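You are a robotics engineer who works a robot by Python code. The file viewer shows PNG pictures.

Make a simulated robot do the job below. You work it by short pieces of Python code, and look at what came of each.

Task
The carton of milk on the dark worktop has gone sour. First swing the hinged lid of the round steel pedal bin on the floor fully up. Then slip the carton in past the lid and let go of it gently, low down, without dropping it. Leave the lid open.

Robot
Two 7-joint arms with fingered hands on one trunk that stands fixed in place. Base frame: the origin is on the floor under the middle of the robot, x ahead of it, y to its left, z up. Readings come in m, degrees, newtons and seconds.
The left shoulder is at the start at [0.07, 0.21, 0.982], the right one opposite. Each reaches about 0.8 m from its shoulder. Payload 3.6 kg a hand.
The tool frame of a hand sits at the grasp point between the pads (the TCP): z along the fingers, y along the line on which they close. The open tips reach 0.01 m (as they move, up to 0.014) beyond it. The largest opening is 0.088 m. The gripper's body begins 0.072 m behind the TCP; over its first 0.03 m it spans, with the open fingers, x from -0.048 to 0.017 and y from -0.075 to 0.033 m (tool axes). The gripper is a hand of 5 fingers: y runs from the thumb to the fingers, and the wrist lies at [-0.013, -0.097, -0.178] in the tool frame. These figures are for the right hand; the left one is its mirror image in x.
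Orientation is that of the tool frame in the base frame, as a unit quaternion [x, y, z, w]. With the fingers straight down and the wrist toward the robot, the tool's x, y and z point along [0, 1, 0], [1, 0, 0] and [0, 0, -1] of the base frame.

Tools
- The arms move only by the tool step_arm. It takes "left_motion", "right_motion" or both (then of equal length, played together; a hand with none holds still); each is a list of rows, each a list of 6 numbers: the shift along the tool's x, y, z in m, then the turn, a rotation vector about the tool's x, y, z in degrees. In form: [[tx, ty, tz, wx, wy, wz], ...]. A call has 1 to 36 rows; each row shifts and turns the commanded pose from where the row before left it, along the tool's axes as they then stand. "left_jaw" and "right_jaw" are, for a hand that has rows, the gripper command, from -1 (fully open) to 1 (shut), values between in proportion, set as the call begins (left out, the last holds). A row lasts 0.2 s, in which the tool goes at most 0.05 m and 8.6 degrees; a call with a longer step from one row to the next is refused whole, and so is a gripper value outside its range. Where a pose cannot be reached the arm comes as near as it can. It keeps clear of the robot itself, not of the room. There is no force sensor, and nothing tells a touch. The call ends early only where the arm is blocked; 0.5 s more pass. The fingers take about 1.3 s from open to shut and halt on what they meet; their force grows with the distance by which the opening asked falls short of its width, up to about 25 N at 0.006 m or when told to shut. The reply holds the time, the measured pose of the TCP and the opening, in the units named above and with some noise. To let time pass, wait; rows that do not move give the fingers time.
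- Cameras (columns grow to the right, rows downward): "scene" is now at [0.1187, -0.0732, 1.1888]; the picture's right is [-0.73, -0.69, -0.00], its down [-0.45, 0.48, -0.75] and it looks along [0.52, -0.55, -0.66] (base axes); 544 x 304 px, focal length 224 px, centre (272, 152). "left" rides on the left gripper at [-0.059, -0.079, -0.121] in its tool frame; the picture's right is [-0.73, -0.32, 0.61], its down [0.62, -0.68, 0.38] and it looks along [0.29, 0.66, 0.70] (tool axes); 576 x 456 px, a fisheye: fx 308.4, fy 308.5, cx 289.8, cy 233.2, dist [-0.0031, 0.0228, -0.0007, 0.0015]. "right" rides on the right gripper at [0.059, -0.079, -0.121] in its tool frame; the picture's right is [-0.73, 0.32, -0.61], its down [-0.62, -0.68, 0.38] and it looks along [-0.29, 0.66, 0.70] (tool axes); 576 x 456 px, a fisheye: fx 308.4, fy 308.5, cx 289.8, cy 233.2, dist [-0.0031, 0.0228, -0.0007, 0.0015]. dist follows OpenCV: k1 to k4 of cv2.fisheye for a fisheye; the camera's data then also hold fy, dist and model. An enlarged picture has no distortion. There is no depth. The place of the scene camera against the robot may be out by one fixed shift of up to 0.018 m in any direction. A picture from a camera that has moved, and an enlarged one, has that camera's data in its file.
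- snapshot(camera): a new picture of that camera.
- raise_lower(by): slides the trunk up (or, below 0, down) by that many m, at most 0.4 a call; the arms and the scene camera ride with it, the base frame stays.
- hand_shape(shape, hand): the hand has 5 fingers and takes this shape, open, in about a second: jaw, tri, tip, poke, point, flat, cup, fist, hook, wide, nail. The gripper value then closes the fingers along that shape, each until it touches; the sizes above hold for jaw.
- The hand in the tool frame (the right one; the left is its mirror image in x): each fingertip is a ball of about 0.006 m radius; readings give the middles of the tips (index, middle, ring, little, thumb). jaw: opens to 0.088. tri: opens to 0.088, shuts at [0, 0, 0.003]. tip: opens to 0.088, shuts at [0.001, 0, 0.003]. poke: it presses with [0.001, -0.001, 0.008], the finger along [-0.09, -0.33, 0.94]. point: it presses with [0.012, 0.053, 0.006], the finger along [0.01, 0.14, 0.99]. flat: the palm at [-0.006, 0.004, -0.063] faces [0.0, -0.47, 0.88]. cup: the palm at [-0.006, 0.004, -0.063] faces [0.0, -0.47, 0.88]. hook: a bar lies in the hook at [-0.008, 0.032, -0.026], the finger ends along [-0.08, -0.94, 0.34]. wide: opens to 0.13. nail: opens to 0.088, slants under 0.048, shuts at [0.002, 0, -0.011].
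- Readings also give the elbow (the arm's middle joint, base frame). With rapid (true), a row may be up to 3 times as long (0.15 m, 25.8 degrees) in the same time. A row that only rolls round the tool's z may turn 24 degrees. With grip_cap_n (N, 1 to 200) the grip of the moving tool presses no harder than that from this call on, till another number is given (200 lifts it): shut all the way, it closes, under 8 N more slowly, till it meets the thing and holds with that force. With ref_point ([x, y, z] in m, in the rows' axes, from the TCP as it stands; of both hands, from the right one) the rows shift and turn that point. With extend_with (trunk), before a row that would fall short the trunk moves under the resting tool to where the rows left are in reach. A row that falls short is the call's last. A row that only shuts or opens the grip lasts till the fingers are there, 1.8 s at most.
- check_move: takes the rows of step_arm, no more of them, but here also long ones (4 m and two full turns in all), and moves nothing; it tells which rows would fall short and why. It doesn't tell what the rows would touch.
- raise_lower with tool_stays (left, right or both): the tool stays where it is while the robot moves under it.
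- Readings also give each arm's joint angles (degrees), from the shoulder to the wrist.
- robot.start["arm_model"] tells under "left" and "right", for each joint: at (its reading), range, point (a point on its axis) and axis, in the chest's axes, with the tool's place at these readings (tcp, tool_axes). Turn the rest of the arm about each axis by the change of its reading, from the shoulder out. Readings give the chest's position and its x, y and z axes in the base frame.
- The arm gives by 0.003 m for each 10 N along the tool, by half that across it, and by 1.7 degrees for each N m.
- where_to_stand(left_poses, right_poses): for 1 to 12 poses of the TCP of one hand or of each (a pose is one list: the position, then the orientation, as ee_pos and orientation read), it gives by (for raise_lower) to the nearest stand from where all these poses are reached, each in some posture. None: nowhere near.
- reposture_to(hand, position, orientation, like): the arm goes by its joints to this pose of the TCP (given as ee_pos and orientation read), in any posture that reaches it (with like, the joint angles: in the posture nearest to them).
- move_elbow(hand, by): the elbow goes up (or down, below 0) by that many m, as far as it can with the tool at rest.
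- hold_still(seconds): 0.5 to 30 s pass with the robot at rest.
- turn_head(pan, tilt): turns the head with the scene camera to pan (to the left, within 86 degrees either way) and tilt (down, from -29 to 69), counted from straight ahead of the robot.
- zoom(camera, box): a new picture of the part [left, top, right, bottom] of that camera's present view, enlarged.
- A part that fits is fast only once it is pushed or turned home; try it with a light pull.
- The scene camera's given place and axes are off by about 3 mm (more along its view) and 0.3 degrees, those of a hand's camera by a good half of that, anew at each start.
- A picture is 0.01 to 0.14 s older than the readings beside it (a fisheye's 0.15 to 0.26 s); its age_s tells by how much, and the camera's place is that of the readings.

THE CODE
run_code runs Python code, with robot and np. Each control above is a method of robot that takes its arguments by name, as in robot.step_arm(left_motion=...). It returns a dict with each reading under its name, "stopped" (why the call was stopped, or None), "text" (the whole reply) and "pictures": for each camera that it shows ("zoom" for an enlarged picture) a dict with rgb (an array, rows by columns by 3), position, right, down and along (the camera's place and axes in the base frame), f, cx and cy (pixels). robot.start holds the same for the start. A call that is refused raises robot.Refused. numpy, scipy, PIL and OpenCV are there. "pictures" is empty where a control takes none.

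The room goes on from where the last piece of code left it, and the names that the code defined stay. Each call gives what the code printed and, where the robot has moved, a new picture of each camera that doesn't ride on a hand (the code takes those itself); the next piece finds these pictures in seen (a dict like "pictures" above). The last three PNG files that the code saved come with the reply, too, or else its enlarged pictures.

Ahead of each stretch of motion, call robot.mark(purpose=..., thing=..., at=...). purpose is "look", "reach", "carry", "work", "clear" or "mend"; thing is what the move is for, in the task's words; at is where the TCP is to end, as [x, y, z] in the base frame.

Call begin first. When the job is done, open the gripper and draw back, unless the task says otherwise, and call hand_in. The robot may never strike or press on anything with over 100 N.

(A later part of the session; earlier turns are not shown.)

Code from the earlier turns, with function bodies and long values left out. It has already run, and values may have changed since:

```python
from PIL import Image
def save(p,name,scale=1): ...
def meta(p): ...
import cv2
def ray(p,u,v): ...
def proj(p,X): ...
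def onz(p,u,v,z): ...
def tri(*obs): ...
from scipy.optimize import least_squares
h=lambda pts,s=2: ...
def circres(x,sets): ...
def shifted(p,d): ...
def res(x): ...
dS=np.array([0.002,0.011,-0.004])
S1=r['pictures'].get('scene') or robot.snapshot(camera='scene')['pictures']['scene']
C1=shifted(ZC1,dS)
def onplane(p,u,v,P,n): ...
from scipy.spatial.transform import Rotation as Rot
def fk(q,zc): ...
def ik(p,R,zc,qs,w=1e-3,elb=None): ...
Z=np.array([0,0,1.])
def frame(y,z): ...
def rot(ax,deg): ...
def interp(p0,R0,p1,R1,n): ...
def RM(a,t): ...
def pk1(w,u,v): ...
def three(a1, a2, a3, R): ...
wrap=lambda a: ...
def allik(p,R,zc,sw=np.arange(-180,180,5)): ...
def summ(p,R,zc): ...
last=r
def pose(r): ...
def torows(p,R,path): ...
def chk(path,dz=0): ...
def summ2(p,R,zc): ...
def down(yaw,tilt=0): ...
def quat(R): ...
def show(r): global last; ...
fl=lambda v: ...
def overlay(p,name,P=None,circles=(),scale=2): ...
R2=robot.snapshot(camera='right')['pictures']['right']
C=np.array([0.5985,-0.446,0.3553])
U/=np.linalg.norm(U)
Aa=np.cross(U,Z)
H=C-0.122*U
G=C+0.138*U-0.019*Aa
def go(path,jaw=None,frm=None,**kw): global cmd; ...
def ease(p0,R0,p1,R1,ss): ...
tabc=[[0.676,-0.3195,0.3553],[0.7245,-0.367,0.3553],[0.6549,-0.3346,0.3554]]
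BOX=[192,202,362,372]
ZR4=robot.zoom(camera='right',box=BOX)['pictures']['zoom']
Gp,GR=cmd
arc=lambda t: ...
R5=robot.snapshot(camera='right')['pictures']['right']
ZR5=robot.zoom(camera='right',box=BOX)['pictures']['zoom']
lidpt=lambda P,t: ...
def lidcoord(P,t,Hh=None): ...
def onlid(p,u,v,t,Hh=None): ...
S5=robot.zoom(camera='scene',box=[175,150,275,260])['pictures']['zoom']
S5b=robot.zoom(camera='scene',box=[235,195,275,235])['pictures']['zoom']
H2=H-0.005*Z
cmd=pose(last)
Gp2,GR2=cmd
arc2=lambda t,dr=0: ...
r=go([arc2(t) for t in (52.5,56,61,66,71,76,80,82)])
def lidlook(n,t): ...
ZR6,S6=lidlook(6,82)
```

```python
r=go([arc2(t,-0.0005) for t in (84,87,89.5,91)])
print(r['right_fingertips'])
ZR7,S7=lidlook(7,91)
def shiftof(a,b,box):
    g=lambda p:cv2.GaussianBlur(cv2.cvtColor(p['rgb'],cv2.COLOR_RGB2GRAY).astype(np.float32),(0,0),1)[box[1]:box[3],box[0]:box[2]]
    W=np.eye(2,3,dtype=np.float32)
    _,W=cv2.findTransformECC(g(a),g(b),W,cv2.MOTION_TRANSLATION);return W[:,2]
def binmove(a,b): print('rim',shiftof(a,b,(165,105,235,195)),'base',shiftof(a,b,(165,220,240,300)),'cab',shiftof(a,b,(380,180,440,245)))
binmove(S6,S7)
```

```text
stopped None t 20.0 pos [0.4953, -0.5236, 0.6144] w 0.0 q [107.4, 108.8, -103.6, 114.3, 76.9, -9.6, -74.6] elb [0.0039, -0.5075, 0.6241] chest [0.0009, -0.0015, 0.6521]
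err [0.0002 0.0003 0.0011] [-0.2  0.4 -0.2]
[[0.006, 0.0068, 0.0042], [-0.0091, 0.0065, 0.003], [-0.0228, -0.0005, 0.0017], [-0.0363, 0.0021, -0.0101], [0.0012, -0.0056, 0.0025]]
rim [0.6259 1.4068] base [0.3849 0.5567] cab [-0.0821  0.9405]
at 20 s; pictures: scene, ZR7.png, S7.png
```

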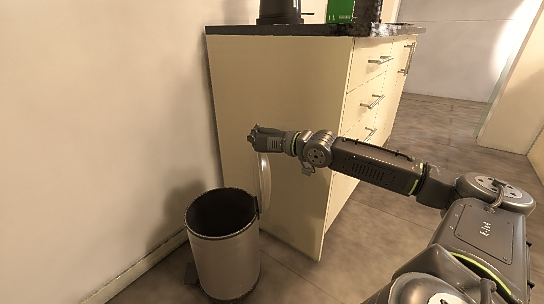

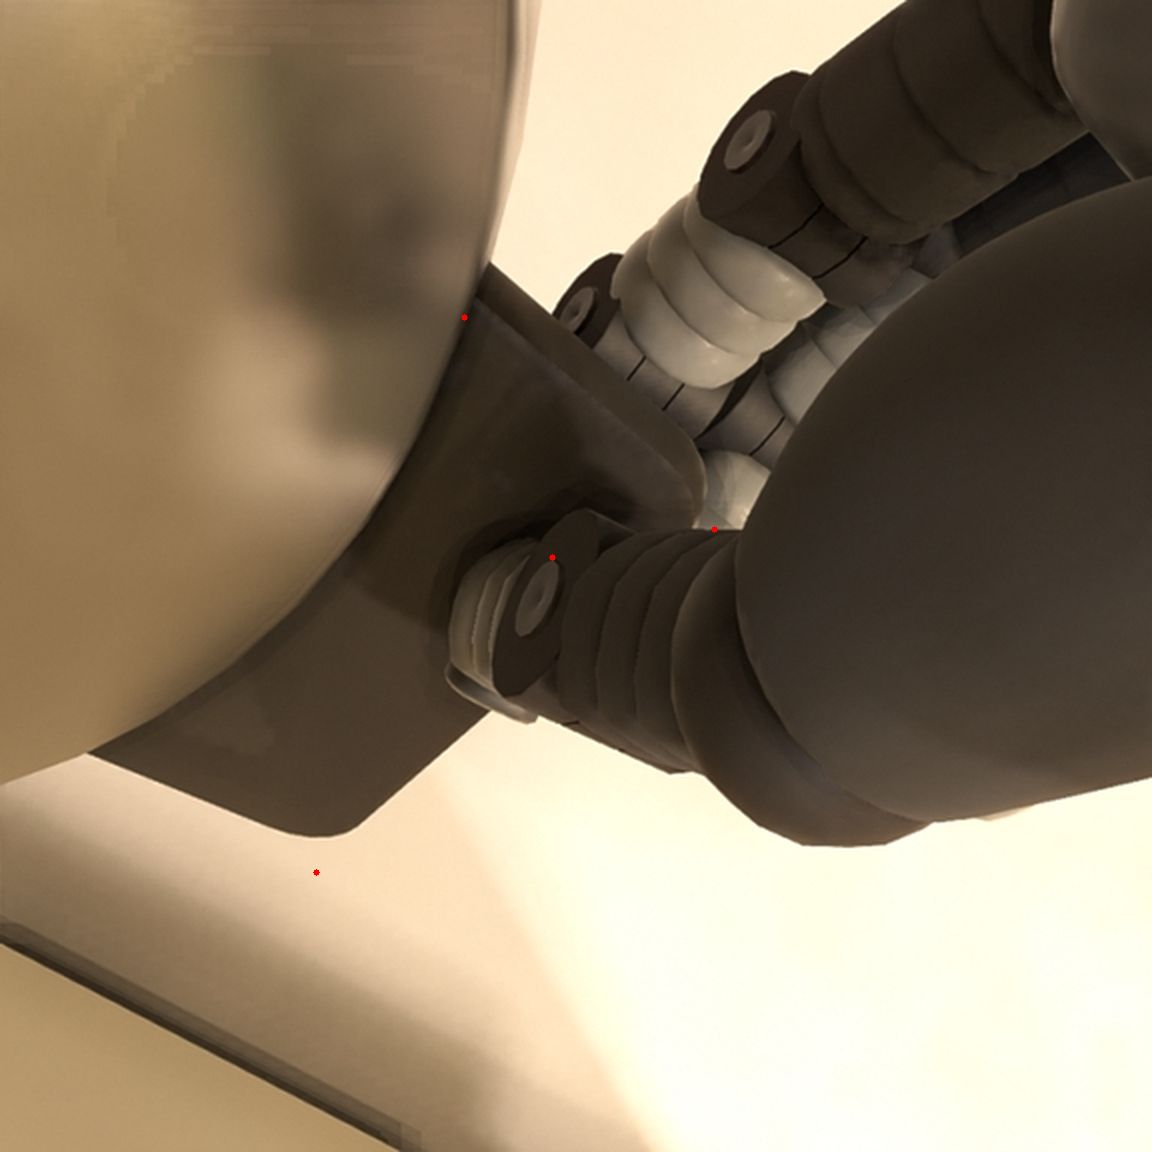

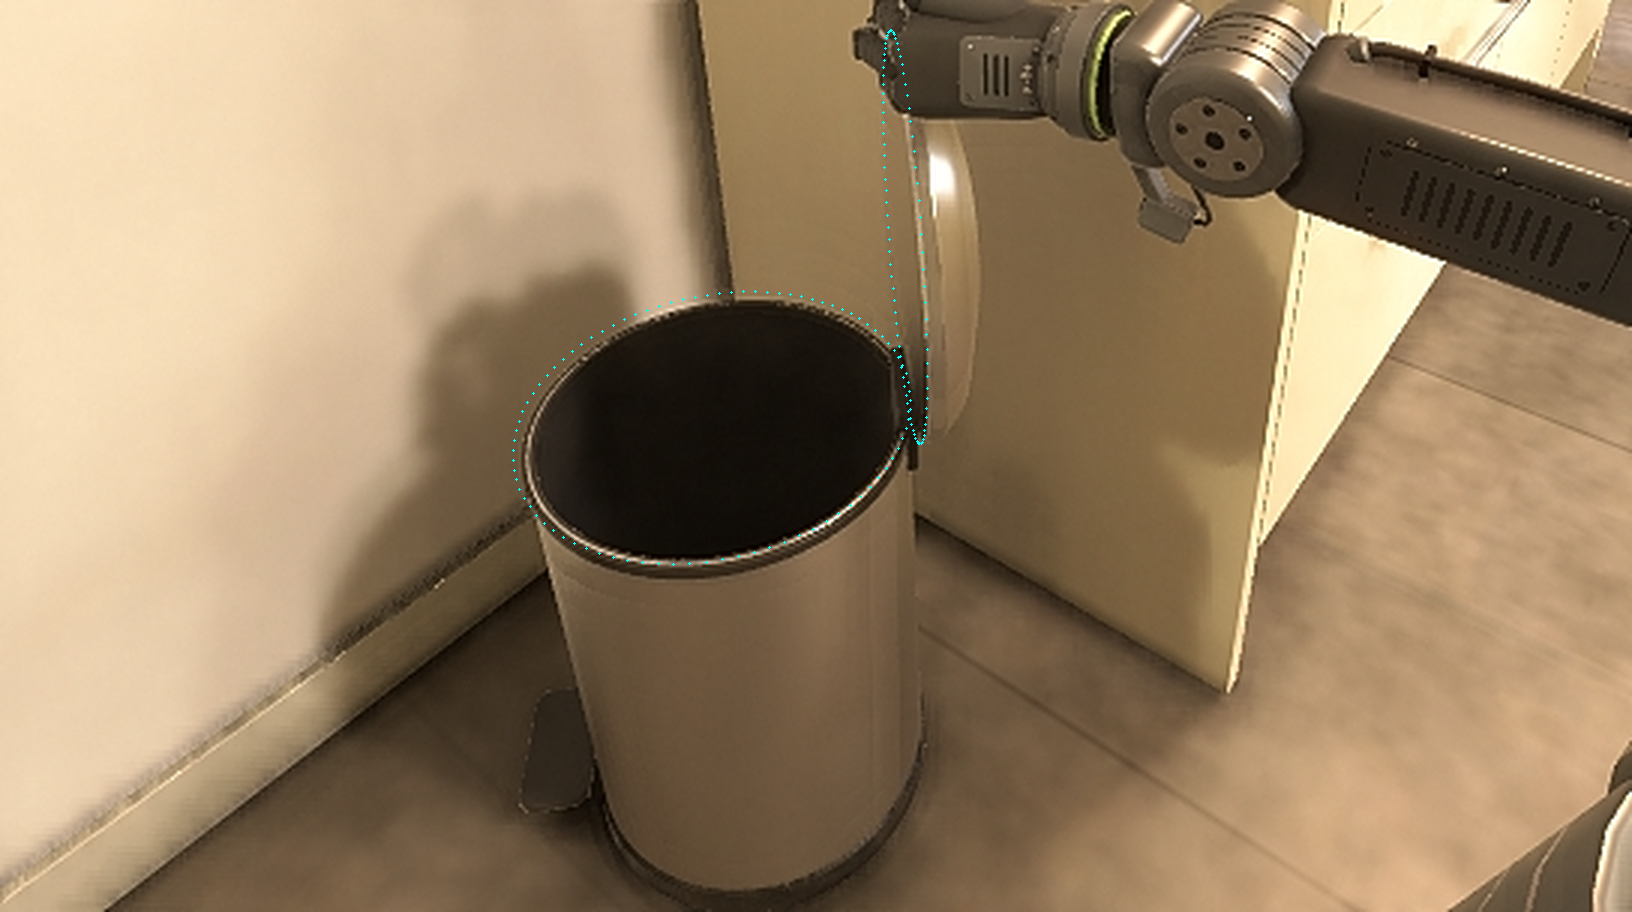

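```python
r=go([arc2(t,-0.001) for t in (92.5,95,97)],jaw=0.4)
print(r['right_fingertips'])
ZR8,S8=lidlook(8,97)
binmove(S7,S8)
```

```text
stopped None t 21.7 pos [0.4752, -0.5412, 0.612] w 0.025 q [116.5, 114.4, -110.5, 113.1, 111.5, -8.9, -109.3] elb [-0.0155, -0.4984, 0.595] chest [0.0018, -0.0015, 0.6493]
err [-0.0008  0.0022  0.0012] [-0.2  0.2 -0.2]
[[0.0046, 0.0189, 0.0029], [-0.009, 0.0199, 0.0037], [-0.023, 0.0202, 0.0001], [-0.0365, 0.0211, -0.0099], [0.0, -0.0198, 0.0025]]
rim [-0.1511 -0.9545] base [-0.0845 -0.6194] cab [ 0.0358 -0.7233]
at 22 s; pictures: scene, ZR8.png, S8.png
```

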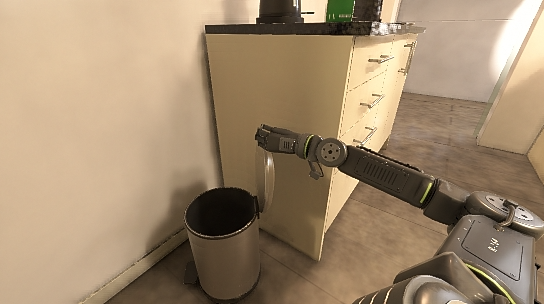

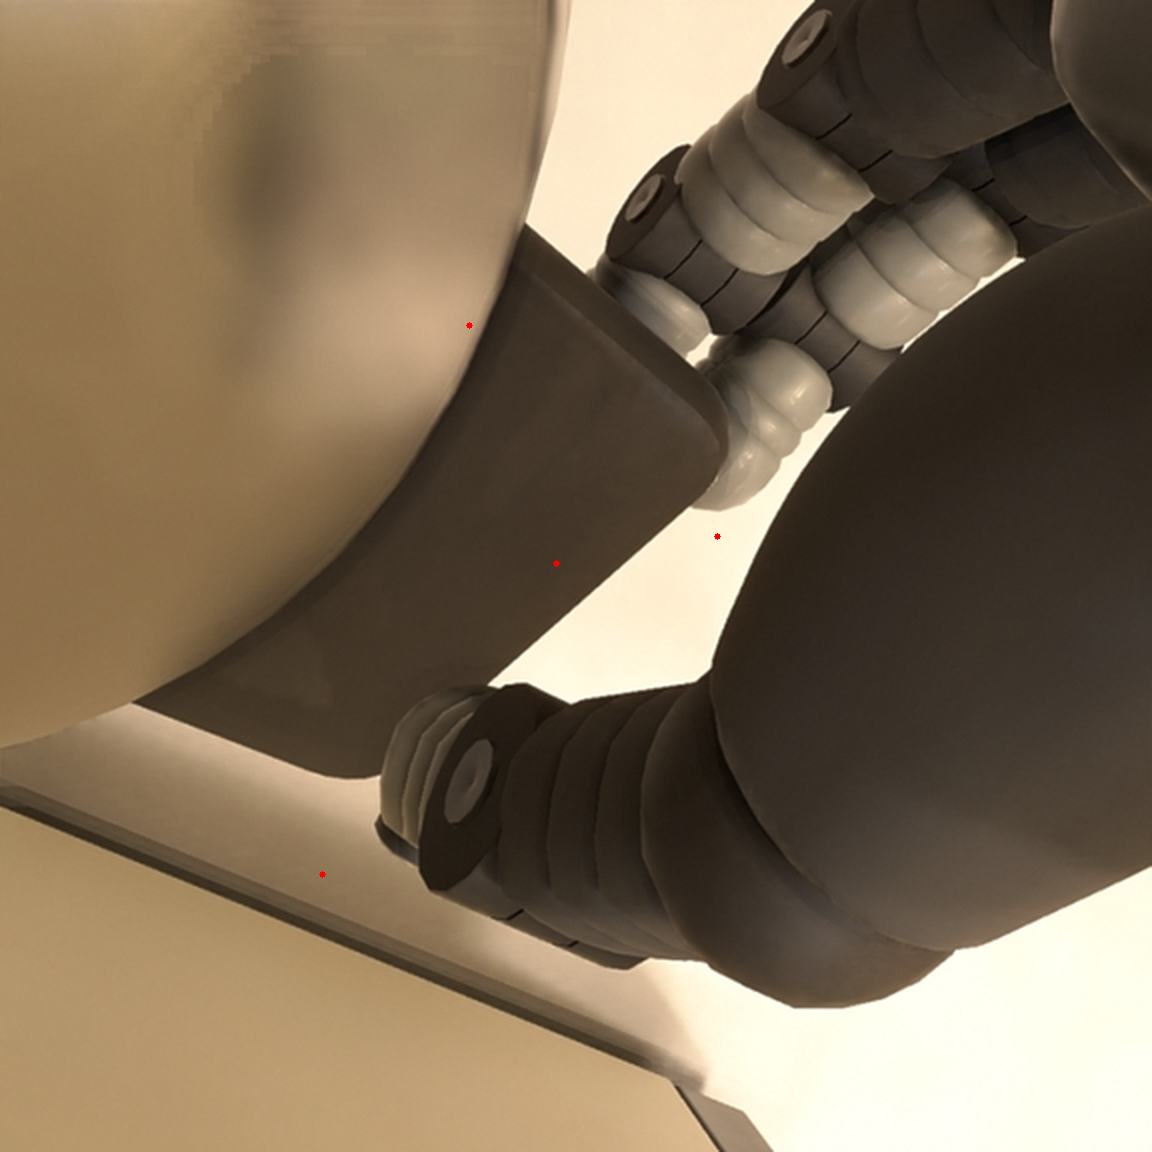

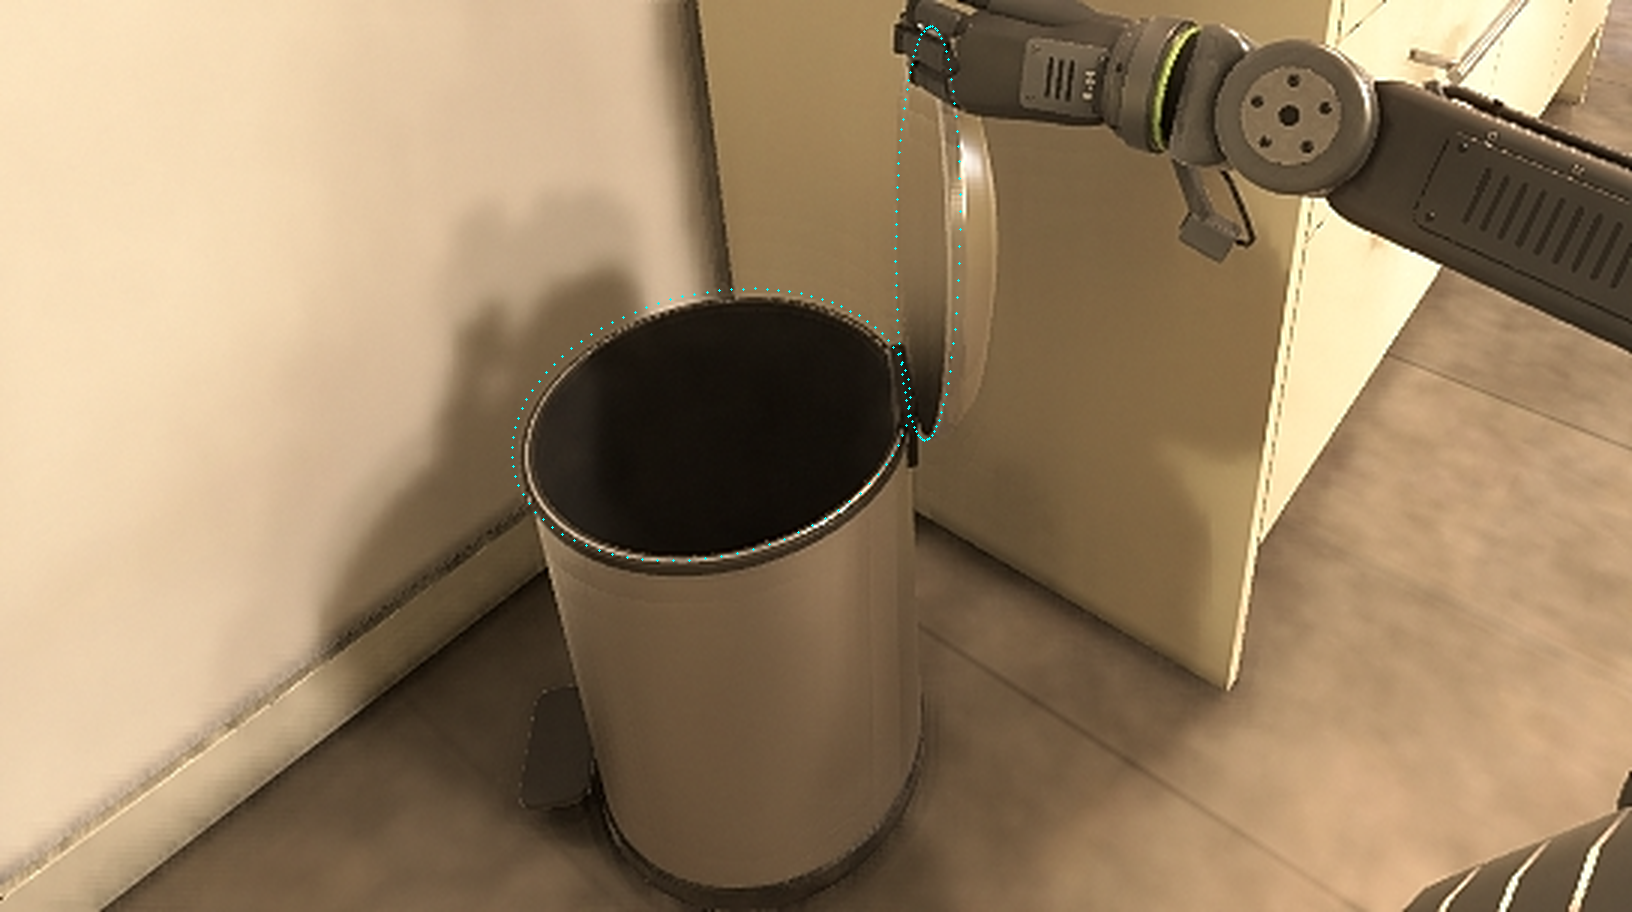

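```python
ref=[onplane(ZR4,u/2,v/2,np.array([0,0,0.3553]),Z) for u,v in [(515,298),(112,762),(385,838),(535,268)]]
ref[3]=onplane(ZR4,533/2,266/2,np.array([0,0,0.3513]),Z)
def lidang(p,uvs,t0=95):
    def f(x):
        P=[H2+rot(Aa,x[0])@((r_-H2)+x[1]*U)+x[2]*Aa for r_ in ref[1:]]
        return np.r_[(proj(p,np.array(P))-np.array(uvs)/2).ravel(),x[2]*2000]
    s=least_squares(f,[t0,0,0]);return s.x,np.std(s.fun)
print(lidang(ZR6,[(84,753),(358,826),(486,265)],82))
print(lidang(ZR7,[(87,751),(360,823),(491,263)],91))
print(lidang(ZR8,[(133,702),(400,762),(527,223)],95))
pm,Rm=pose(last)
for tp in last['right_fingertips']:
    d=pm+Rm@np.array(tp)-H2;print(np.degrees(np.arctan2(d[2],d@U)).round(2),np.hypot(d[2],d@U).round(4),(d@Aa).round(4))
def tracktab(p):
    g=lambda p:cv2.GaussianBlur(cv2.cvtColor(p['rgb'],cv2.COLOR_RGB2GRAY).astype(np.float32),(0,0),1)
ZR8b=robot.zoom(camera='right',box=BOX)['pictures']['zoom']
print(shiftof(ZR8,ZR8b,(40,300,185,400)))
```

```text
(array([81.5275, -0.0005,  0.0004]), np.float64(1.2501565795532934))
(array([90.3033, -0.0005,  0.0004]), np.float64(0.7581732064108232))
(array([94.5682,  0.0006,  0.0007]), np.float64(1.3877761487102622))
92.83 0.2592 -0.0229
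92.79 0.2726 -0.0205
93.07 0.2869 -0.0222
93.46 0.3015 -0.0303
101.18 0.2629 -0.0151
[-0.0199 -0.0128]
at 22 s; pictures: 074_zoom.png
```

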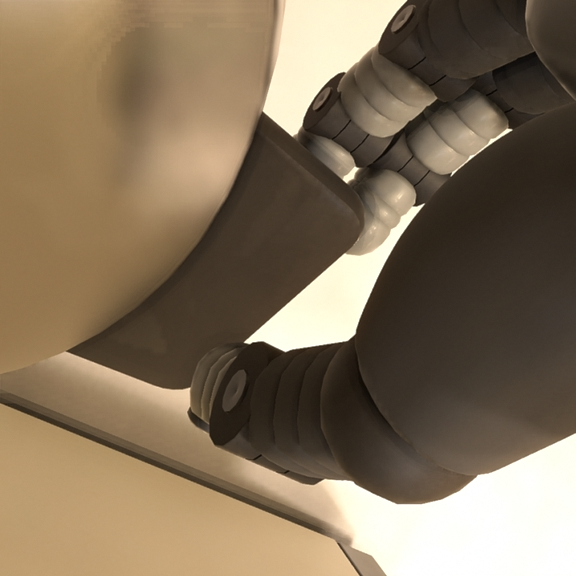

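```python
r=go([arc2(t,-0.001) for t in (98.2,99.2)])
print(r['right_fingertips'])
ZR9,S9=lidlook(9,97)
binmove(S8,S9)
print(shiftof(ZR8,ZR9,(40,300,185,400)))
```

```text
stopped None t 22.6 pos [0.4697, -0.5483, 0.6105] w 0.0265 q [124.8, 117.1, -115.5, 112.2, 115.8, -11.8, -115.4] elb [-0.0154, -0.4933, 0.5745] chest [0.0019, -0.0012, 0.6493]
err [0.0007 0.0022 0.0012] [-0.4  0.2 -0.2]
[[0.0049, 0.0233, 0.0043], [-0.01, 0.0205, 0.0044], [-0.023, 0.0202, 0.0001], [-0.0365, 0.0211, -0.0099], [0.0, -0.0198, 0.0025]]
rim [ 0.3765 -0.0872] base [0.3415 0.0717] cab [0.1977 0.1911]
[  7.1893 -32.1524]
at 23 s; pictures: scene, ZR9.png, S9.png
```

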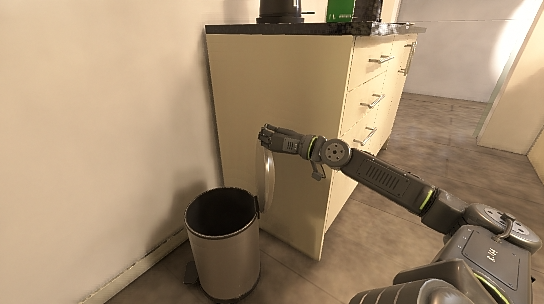

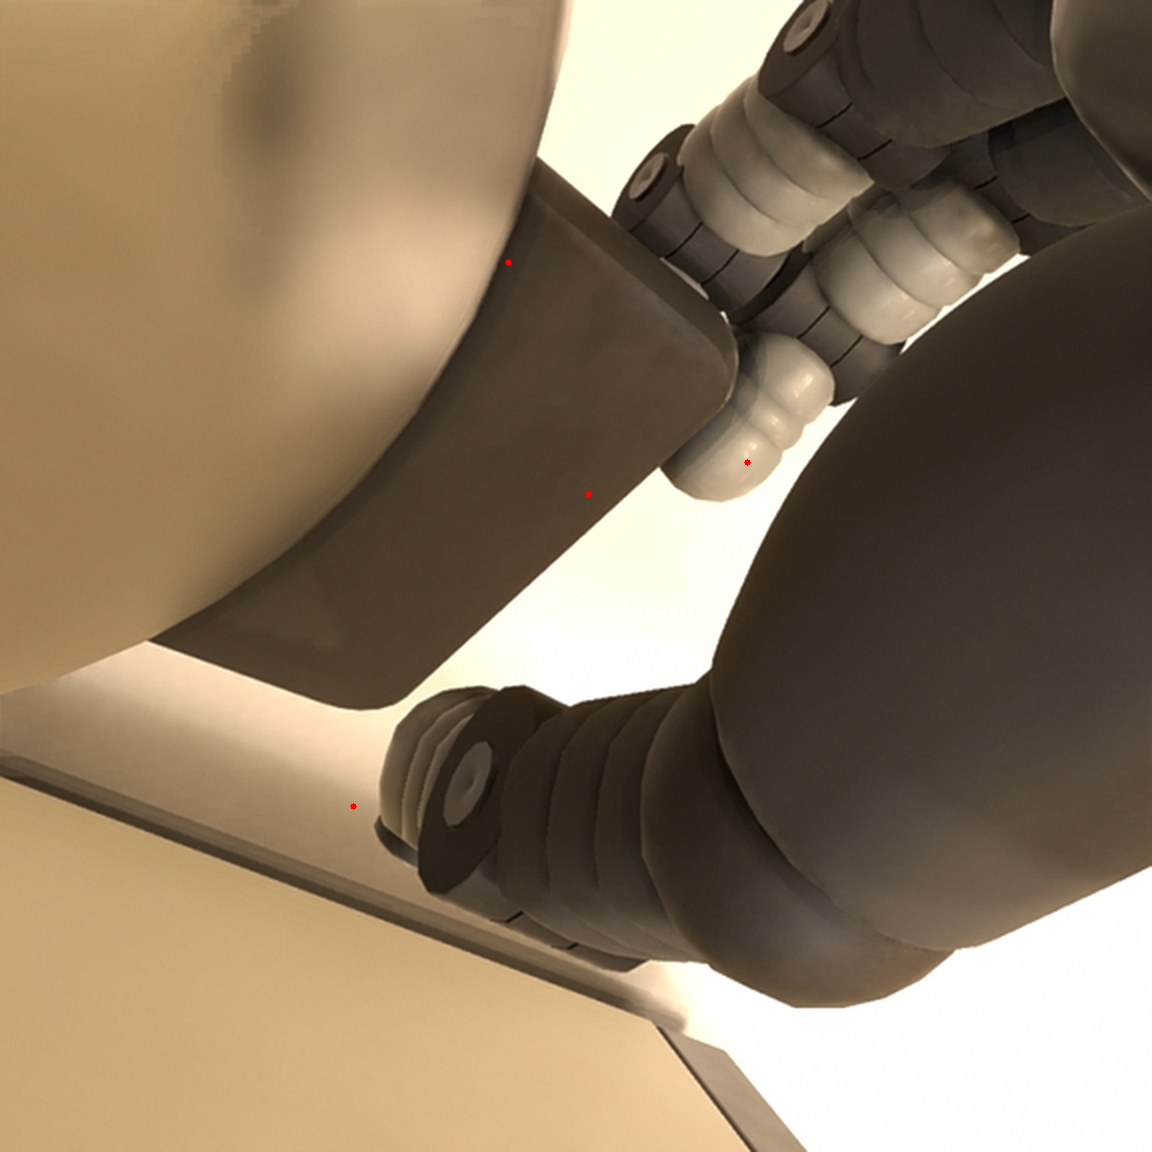

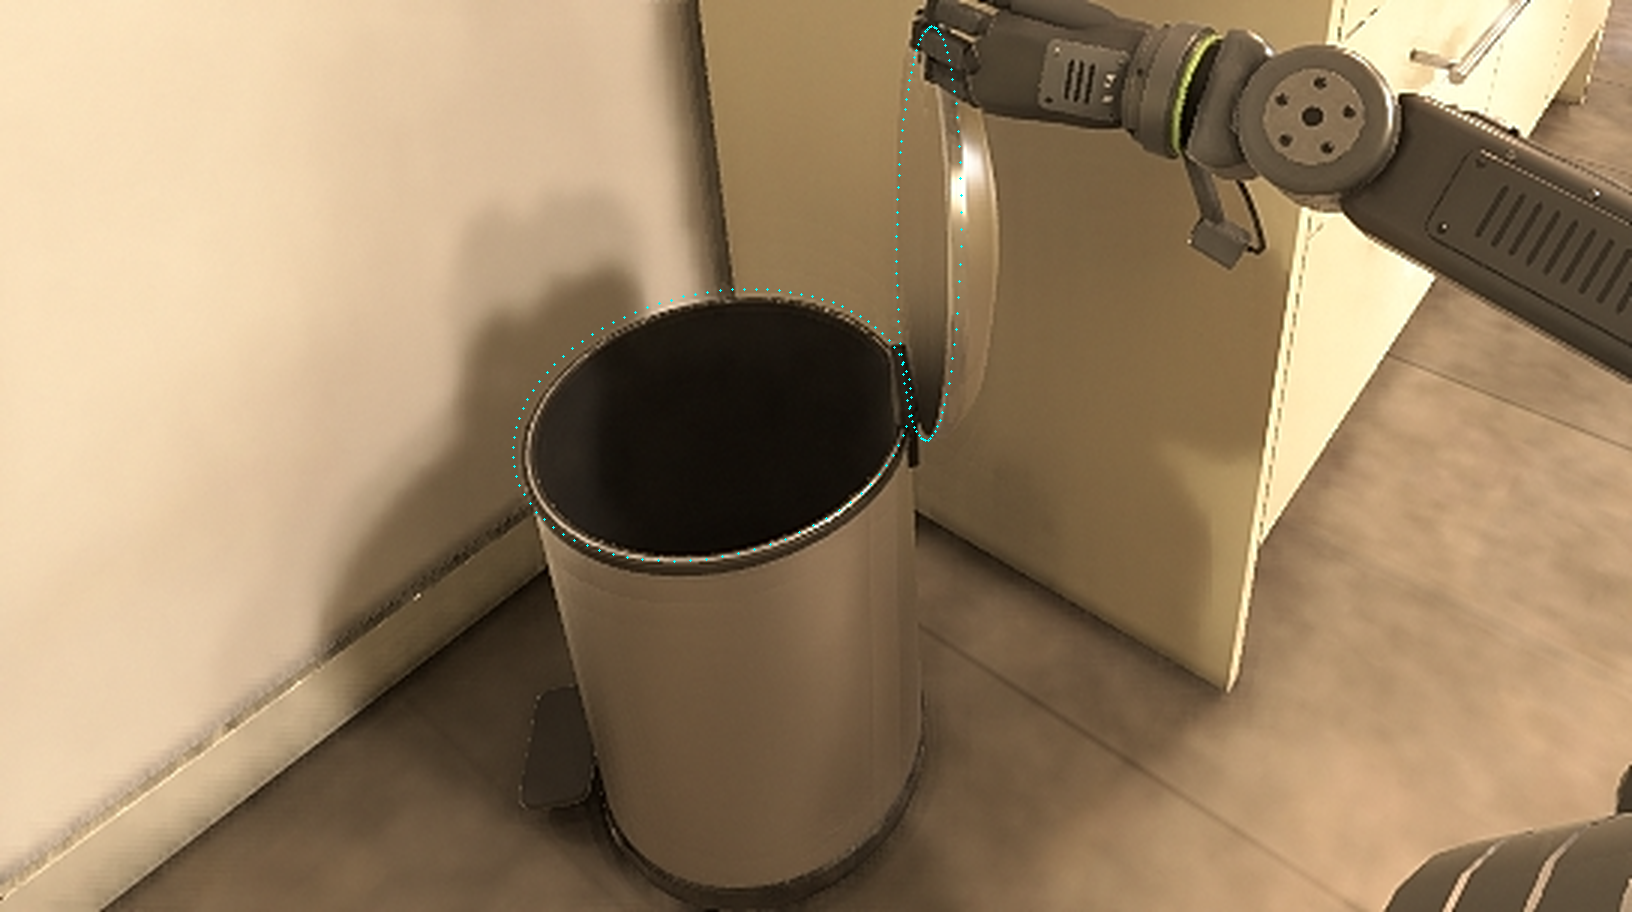

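```python
print(lidang(ZR9,[(149,641),(403,697),(538,157)],95))
# open hand's profile from the earlier scene picture
p_h=np.array([0.3736,-0.4274,1.1359]);R_h=Rot.from_quat([0.707,0.707,0,-0.001]).as_matrix()
for nm,uvs,x0 in [('thumb inner',[(335,238),(322,200),(305,160),(298,120),(278,70),(262,48),(245,20),(238,0)],0.0),('thumb outer',[(378,230),(362,170),(345,90),(335,35),(335,0)],0.0),('index inner',[(108,205),(122,165),(128,110),(135,60)],0.005),('tip',[(355,232)],0)]:
    print(nm,[ (R_h.T@(onplane(C1,u/2,v/2,p_h+x0*R_h[:,0],R_h[:,0])-p_h))[1:].round(3).tolist() for u,v in uvs])
pc,Rc=pose(last);print(Rc)
K=np.array([0.387,-0.750,1.09]);RK=down(-63)
print(np.degrees(Rot.from_matrix(RK@Rc.T).as_rotvec()))
for rise in (0.50,0.55):
    zt=0.65+rise
    w1=np.array([0.46,-0.55,0.69]);w2=np.array([0.40,-0.60,1.20-rise])
    w2[2]=max(w2[2],0.70)
    path=interp(pc,Rc,pc+0.06*Z,Rc,2)+interp(pc+0.06*Z,Rc,w2,RK,18)+interp(w2,RK,K+(0.09-rise)*Z,RK,4)+interp(K+(0.09-rise)*Z,RK,K-rise*Z,RK,3)
    print(rise,chk(path))
    q=np.array(last['right_joint angles'])
    for p,R in path[::3]:
        q,ep,er,P=ik(p,R,0.65,q,w=0.01);print(p,q.round(0),round(ep,4),'elb',P[3],'wr',P[5])
```

```text
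(array([94.7171, -0.0012,  0.0006]), np.float64(1.0633807661584143))
thumb inner [[-0.049, 0.007], [-0.044, -0.003], [-0.037, -0.014], [-0.034, -0.025], [-0.027, -0.038], [-0.021, -0.044], [-0.015, -0.051], [-0.012, -0.057]]
thumb outer [[-0.063, 0.003], [-0.057, -0.013], [-0.05, -0.034], [-0.046, -0.048], [-0.045, -0.057]]
index inner [[0.036, 0.005], [0.03, -0.008], [0.026, -0.025], [0.023, -0.039]]
tip [[-0.055, 0.005]]
[[ 0.0143  0.5336  0.8456]
 [ 0.2008  0.8269 -0.5252]
 [-0.9795  0.1773 -0.0953]]
[ 96.49     4.5634 -87.5409]
0.5 every row is in reach

[ 0.4697 -0.5483  0.6405] [ 119.  115. -108.  112.  112.  -13. -108.] 0.0 elb [-0.0164 -0.5     0.592 ] wr [ 0.2675 -0.5376  0.6526]
[ 0.462  -0.554   0.6738] [ 140.  117. -114.  117.   63.  -29.  -52.] 0.0 elb [ 0.0061 -0.4962  0.5558] wr [ 0.2644 -0.5121  0.6927]
[ 0.4503 -0.5627  0.6787] [ 150.  115. -119.  122.   41.  -49.  -18.] 0.0 elb [ 0.0294 -0.4988  0.551 ] wr [ 0.2692 -0.4801  0.7178]
[ 0.4387 -0.5713  0.6836] [ 154.  108. -120.  121.   36.  -68.    5.] 0.0 elb [ 0.0515 -0.5095  0.5805] wr [ 0.2832 -0.4607  0.7525]
[ 0.4271 -0.5799  0.6885] [128.  98. -96. 115.  42. -81.  26.] 0.0 elb [ 0.0605 -0.5177  0.6394] wr [ 0.3027 -0.4578  0.7923]
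[ 0.4155 -0.5885  0.6934] [ 33. 107. -11. 106.  61. -81.  47.] 0.0 elb [ 0.0491 -0.5052  0.7356] wr [ 0.3234 -0.473   0.8325]
[ 0.4039 -0.5971  0.6984] [ 16. 118.  -3.  92.  81. -81.  57.] 0.0 elb [ 0.0584 -0.4822  0.7939] wr [ 0.3406 -0.5054  0.8679]
[ 0.3935 -0.675   0.69  ] [  8. 115.  -1.  72.  85. -79.  45.] 0.0 elb [ 0.0795 -0.4882  0.7821] wr [ 0.3383 -0.5945  0.8679]
[ 0.387 -0.75   0.65 ] [ -4. 111.   4.  55.  89. -70.  32.] 0.0 elb [ 0.1065 -0.4953  0.7604] wr [ 0.3318 -0.6695  0.8279]
0.55 every row is in reach

[ 0.4697 -0.5483  0.6405] [ 119.  115. -108.  112.  112.  -13. -108.] 0.0 elb [-0.0164 -0.5     0.592 ] wr [ 0.2675 -0.5376  0.6526]
[ 0.462  -0.554   0.6738] [ 140.  117. -114.  117.   63.  -29.  -52.] 0.0 elb [ 0.0061 -0.4962  0.5558] wr [ 0.2644 -0.5121  0.6927]
[ 0.4503 -0.5627  0.6787] [ 150.  115. -119.  122.   41.  -49.  -18.] 0.0 elb [ 0.0294 -0.4988  0.551 ] wr [ 0.2692 -0.4801  0.7178]
[ 0.4387 -0.5713  0.6836] [ 154.  108. -120.  121.   36.  -68.    5.] 0.0 elb [ 0.0515 -0.5095  0.5805] wr [ 0.2832 -0.4607  0.7525]
[ 0.4271 -0.5799  0.6885] [128.  98. -96. 115.  42. -81.  26.] 0.0 elb [ 0.0605 -0.5177  0.6394] wr [ 0.3027 -0.4578  0.7923]
[ 0.4155 -0.5885  0.6934] [ 33. 107. -11. 106.  61. -81.  47.] 0.0 elb [ 0.0491 -0.5052  0.7356] wr [ 0.3234 -0.473   0.8325]
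[ 0.4039 -0.5971  0.6984] [ 16. 118.  -3.  92.  81. -81.  57.] 0.0 elb [ 0.0584 -0.4822  0.7939] wr [ 0.3406 -0.5054  0.8679]
[ 0.3935 -0.675   0.665 ] [ 12. 112.  -5.  76.  82. -78.  48.] 0.0 elb [ 0.0737 -0.4947  0.7677] wr [ 0.3383 -0.5945  0.8429]
[ 0.387 -0.75   0.6  ] [  4. 105.  -3.  61.  82. -68.  37.] 0.0 elb [ 0.0934 -0.5063  0.7311] wr [ 0.3318 -0.6695  0.7779]
at 23 s; pictures: scene
```

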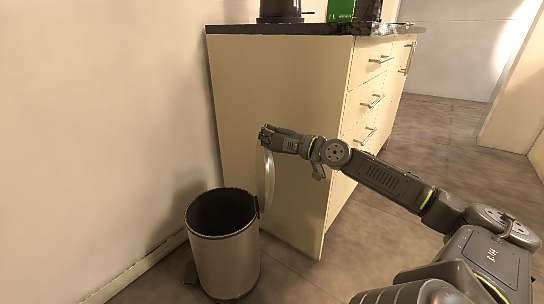

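```python
def toolcam(p,pm,Rm):
    q=dict(p);q['position']=Rm.T@(np.array(p['position'])-pm)
    for k in ('right','down','along'): q[k]=Rm.T@np.array(p[k])
    return q
pm,Rm=pose(last)
TZ=toolcam(ZR9,pm,Rm)   # BOX zoom in tool frame
TR=dict(R2);TR.update({k:TZ[k] for k in ('position','right','down','along')})
X=np.array([1.,0,0])
def bp(p,u,v,x): return onplane(p,u/2,v/2,x*X,X)[1:].round(4).tolist()
print('open thumb IP pin',bp(TR,487,718,0.008),'MCP',bp(TR,605,680,0.002),'thenar',bp(TR,690,590,0.002),'tip',bp(TR,458,762,0))
print('half thumb IP pin',bp(TZ,468,782,0.008),'MCP',bp(TZ,800,880,0.002))
print('shut thumb IP pin',bp(TZ,537,638,0.008),'MCP',bp(TZ,800,770,0.002))
print('half index DIP',bp(TZ,645,197,0.012),'PIP',bp(TZ,805,38,0.012))
print('shut index DIP',bp(TZ,595,303,0.012),'PIP',bp(TZ,760,135,0.012))
im=np.array(Image.fromarray(R2['rgb']).resize((576*4,456*4),Image.LANCZOS))
for y in np.arange(-0.06,0.061,0.01):
    for z in np.arange(-0.08,0.011,0.01):
        u,v=proj(TR,[0.002,y,z])[0]
        cv2.circle(im,(int(u*4),int(v*4)),4 if (abs(y)<1e-6 or abs(z)<1e-6) else 2,(255,0,0) if abs(abs(y)-0.04)<1e-6 else (0,255,255),-1)
Image.fromarray(im[600:1750,700:1900]).save('grid.png')
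im=np.array(Image.fromarray(S1['rgb']).crop((235,0,335,100)).resize((1000,1000),Image.LANCZOS));Image.fromarray(im).save('hand.png')
```

```text
open thumb IP pin [-0.0437, -0.0104] MCP [-0.0347, -0.0362] thenar [-0.0195, -0.052] tip [-0.0498, 0.0114]
half thumb IP pin [-0.0269, -0.01] MCP [-0.0352, -0.0408]
shut thumb IP pin [-0.0156, -0.0109] MCP [-0.0279, -0.0377]
half index DIP [0.0309, -0.0028] PIP [0.0411, -0.0202]
shut index DIP [0.0176, -0.0031] PIP [0.0287, -0.0197]
at 23 s; pictures: grid.png, hand.png
```

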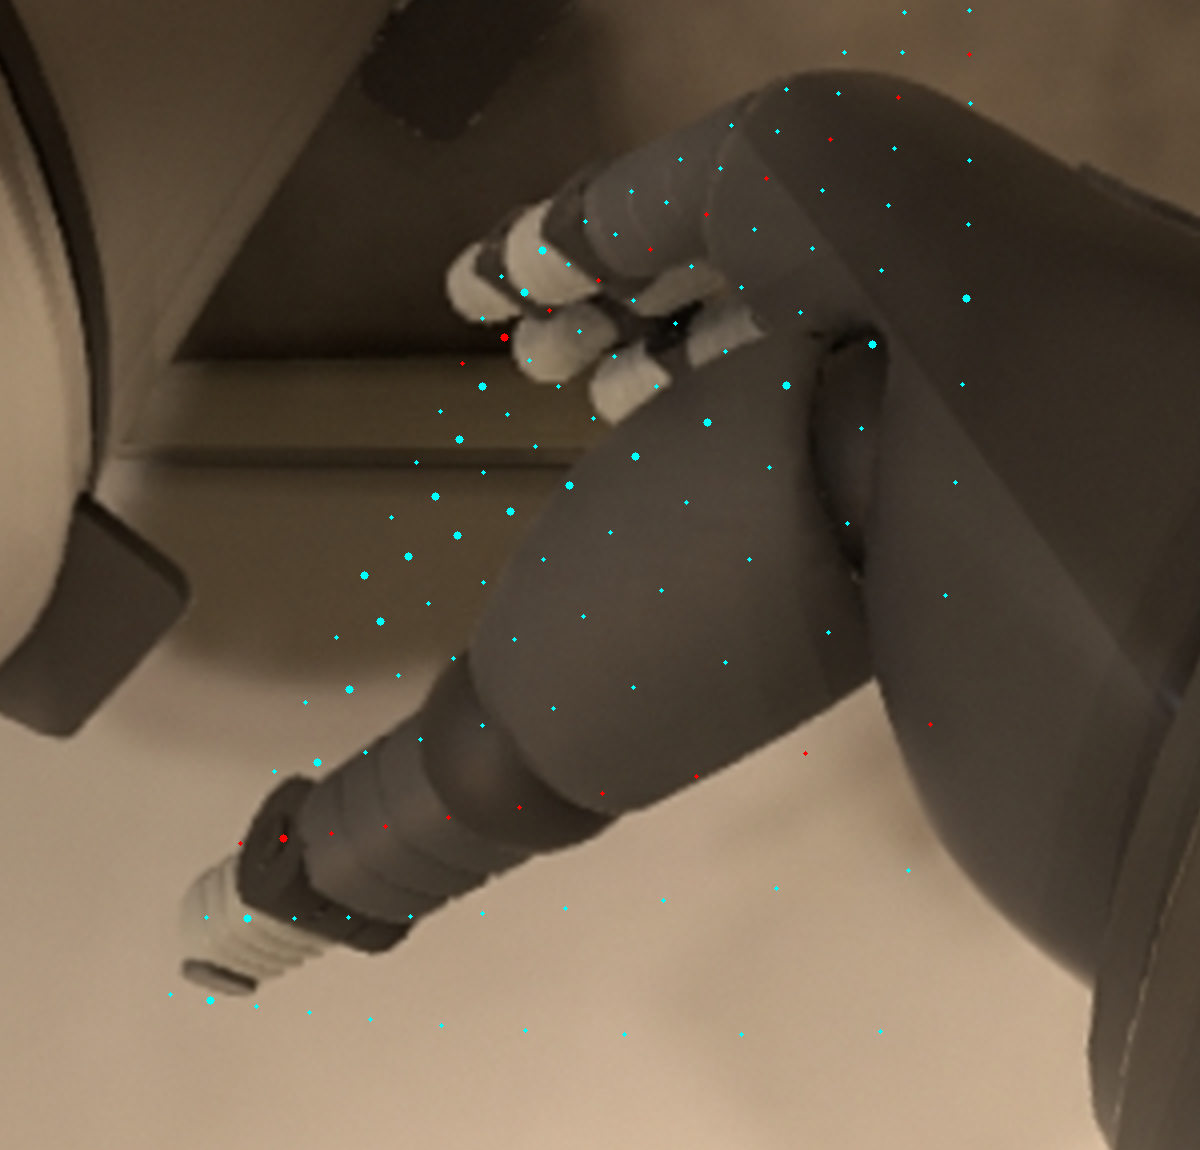

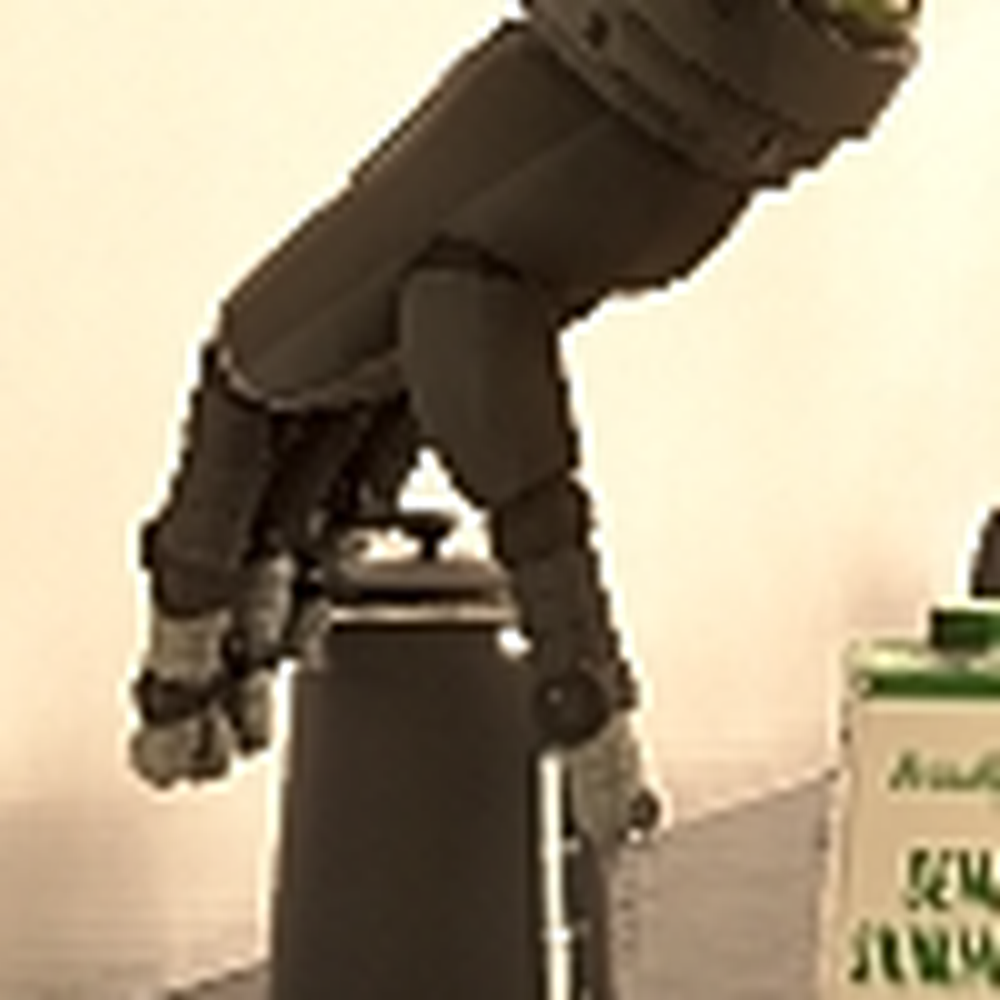

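```python
L1=robot.snapshot(camera='left')['pictures']['left']
print(proj(L1,[C,C*[1,1,0.05]]))
save(L1,'L1.png',1.5)
ZL1=robot.zoom(camera='left',box=[470,90,576,260])['pictures']['zoom']
def gam(p,g=0.5):
    q=dict(p);q['rgb']=(255*(p['rgb']/255.)**g).astype(np.uint8);return q
save(gam(ZL1),'ZL1.png',2)
```

```text
[[556.9319 171.0403]
 [545.8231 230.6999]]
at 23 s; pictures: L1.png, ZL1.png
```

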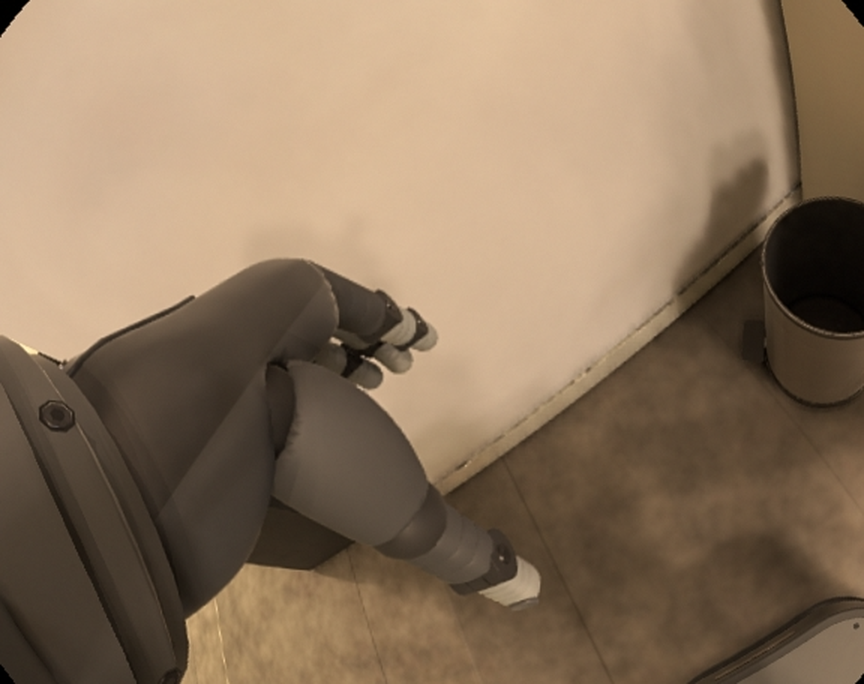

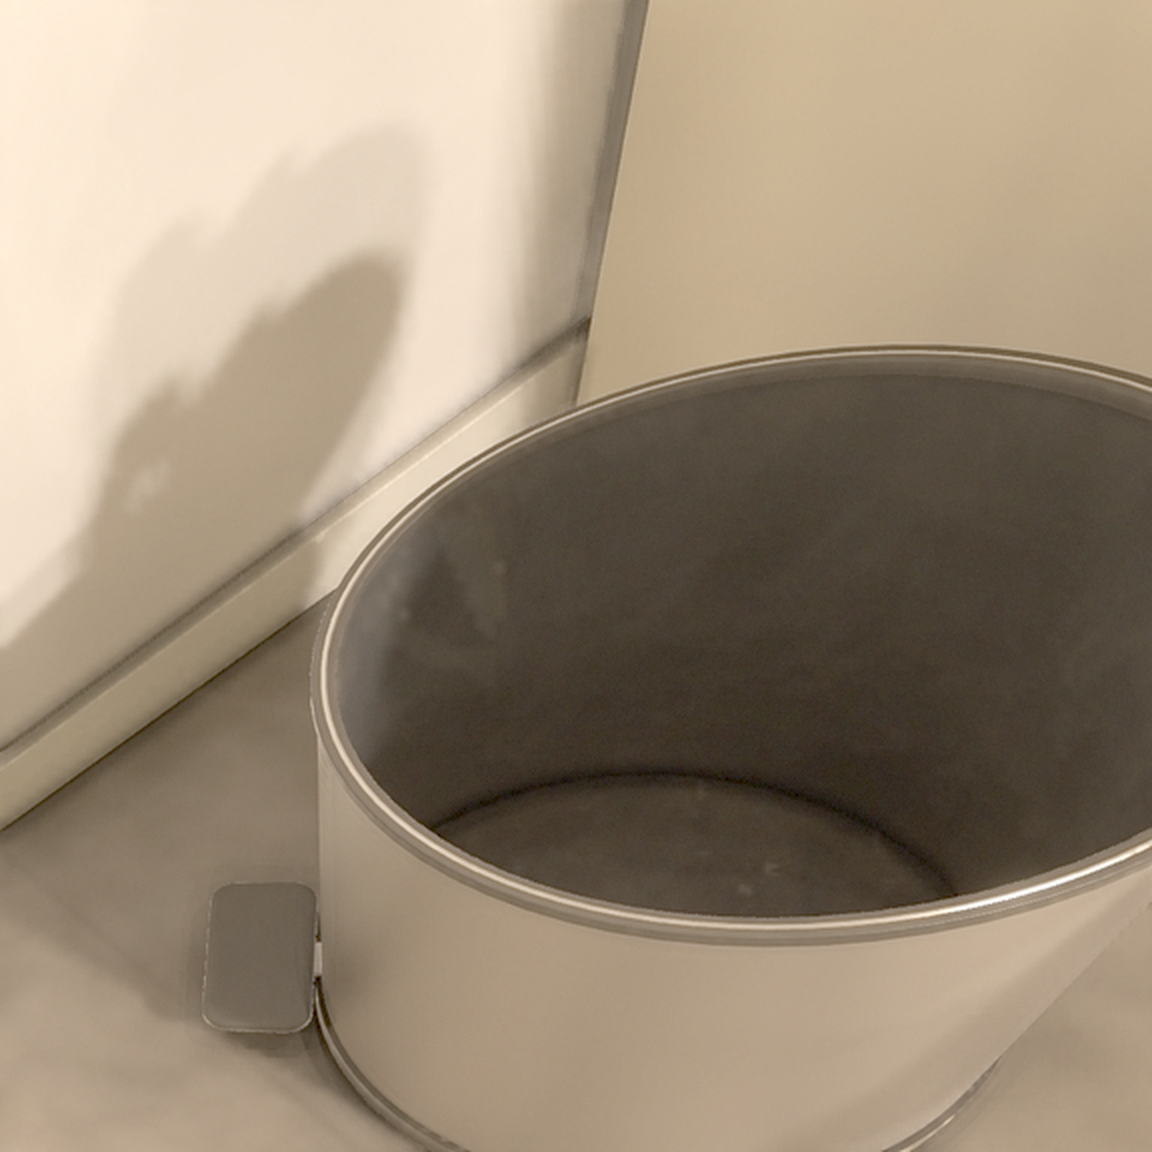

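```python
rimin=h([(334,690),(345,625),(390,552),(470,482),(580,420),(720,377),(900,357),(1050,370),(1150,395),(345,742),(400,808),(500,868),(620,903),(760,918),(900,908),(1030,880),(1150,830)])
flo=h([(437,826),(480,803),(540,784),(610,774),(680,775),(750,785),(820,805),(880,830),(925,862),(955,892)])
for z in (0.345,0.35,0.355):
    s=least_squares(lambda x:circres([x[0],x[1],z,x[2]],[(ZL1,rimin)]),[.595,-.445,.115]);print(z,s.x,np.std(s.fun))
for z in (0.0,0.01,0.02,0.03,0.04):
    s=least_squares(lambda x:circres([x[0],x[1],z,x[2]],[(ZL1,flo)]),[.595,-.445,.115]);print('floor',z,s.x,np.std(s.fun), 'r at fixed centre',np.mean(circres([0.594,-0.447,z,0],[(ZL1,flo)])),np.std(circres([0.594,-0.447,z,0],[(ZL1,flo)])))
# path test for withdrawing and turning the hand
handpts=np.array([[x,y,z] for x in (-0.048,-0.015,0.02) for y,z in [(0.08,0),(0.06,0.009),(-0.078,0),(-0.057,0.009),(0.06,-0.04),(0.033,-0.08),(-0.075,-0.09),(0,-0.11)]]+[[0.075,-0.07,-0.11],[0.075,-0.1,-0.13],[0.05,-0.07,-0.1],[-0.013,-0.14,-0.178],[-0.013,-0.097,-0.135],[0.03,-0.097,-0.178]])
Rl=rot(Aa,95);lc=H2+Rl@(C-H2);ln=Rl@Z
def lidclear(P):
    d=P-lc;n=d@ln;rr=np.linalg.norm(d-np.outer(n,ln),axis=1)
    return np.min(np.hypot(np.maximum(rr-0.126,0),np.maximum(np.abs(n-0.012)-0.017,0)))
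pc,Rc=pose(last)
for w2 in ([0.47,-0.55,0.70],[0.45,-0.55,0.68]):
    w2=np.array(w2)
    path=interp(pc,Rc,pc+0.06*Z,Rc,2)+interp(pc+0.06*Z,Rc,w2,RK,17)
    print(w2,chk(path),[round(lidclear(p+handpts@R.T),3) for p,R in path],min((p+handpts@R.T)[:,1].min() for p,R in path))
```

```text
0.345 [ 0.5943 -0.4482  0.117 ] 0.0008695900968759296
0.35 [ 0.5926 -0.4454  0.1161] 0.0008630241795029552
0.355 [ 0.5909 -0.4427  0.1153] 0.0008564582621301455
floor 0.0 [ 0.5998 -0.4568  0.12  ] 0.00069553136449635 r at fixed centre 0.12951620091687724 0.0017264551286164341
floor 0.01 [ 0.5975 -0.4531  0.1188] 0.0006886257711205314 r at fixed centre 0.12464136945223589 0.0012144053349787687
floor 0.02 [ 0.5952 -0.4493  0.1177] 0.0006817201777477018 r at fixed centre 0.11980952919808333 0.0007860496995041127
floor 0.03 [ 0.5929 -0.4456  0.1165] 0.0006748145843748459 r at fixed centre 0.11502555258154108 0.000731713887678754
floor 0.04 [ 0.5906 -0.4418  0.1153] 0.0006679089910023648 r at fixed centre 0.11029498166128142 0.0011742030920782113
[ 0.47 -0.55  0.7 ] right hand would fall short: row 13 (row 13: joint 6 at its end (1 is at the shoulder); short by 0.002 m and 7.0 degrees; another posture of the arm reaches the last pose; with extend_with the robot looks for a place from which the rows are in reach)
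 [np.float64(0.039), np.float64(0.058), np.float64(0.055), np.float64(0.053), np.float64(0.051), np.float64(0.049), np.float64(0.049), np.float64(0.049), np.float64(0.05), np.float64(0.053), np.float64(0.057), np.float64(0.061), np.float64(0.066), np.float64(0.072), np.float64(0.077), np.float64(0.083), np.float64(0.09), np.float64(0.097), np.float64(0.099)] -0.6430720659225677
[ 0.45 -0.55  0.68] right hand would fall short: row 13 (row 13: joint 6 at its end (1 is at the shoulder); short by 0.001 m and 7.0 degrees; another posture of the arm reaches the last pose; with extend_with the robot looks for a place from which the rows are in reach)
 [np.float64(0.039), np.float64(0.058), np.float64(0.055), np.float64(0.053), np.float64(0.05), np.float64(0.048), np.float64(0.047), np.float64(0.046), np.float64(0.046), np.float64(0.048), np.float64(0.05), np.float64(0.054), np.float64(0.059), np.float64(0.063), np.float64(0.068), np.float64(0.073), np.float64(0.078), np.float64(0.081), np.float64(0.078)] -0.6430720659225677
at 23 s; pictures: scene
```

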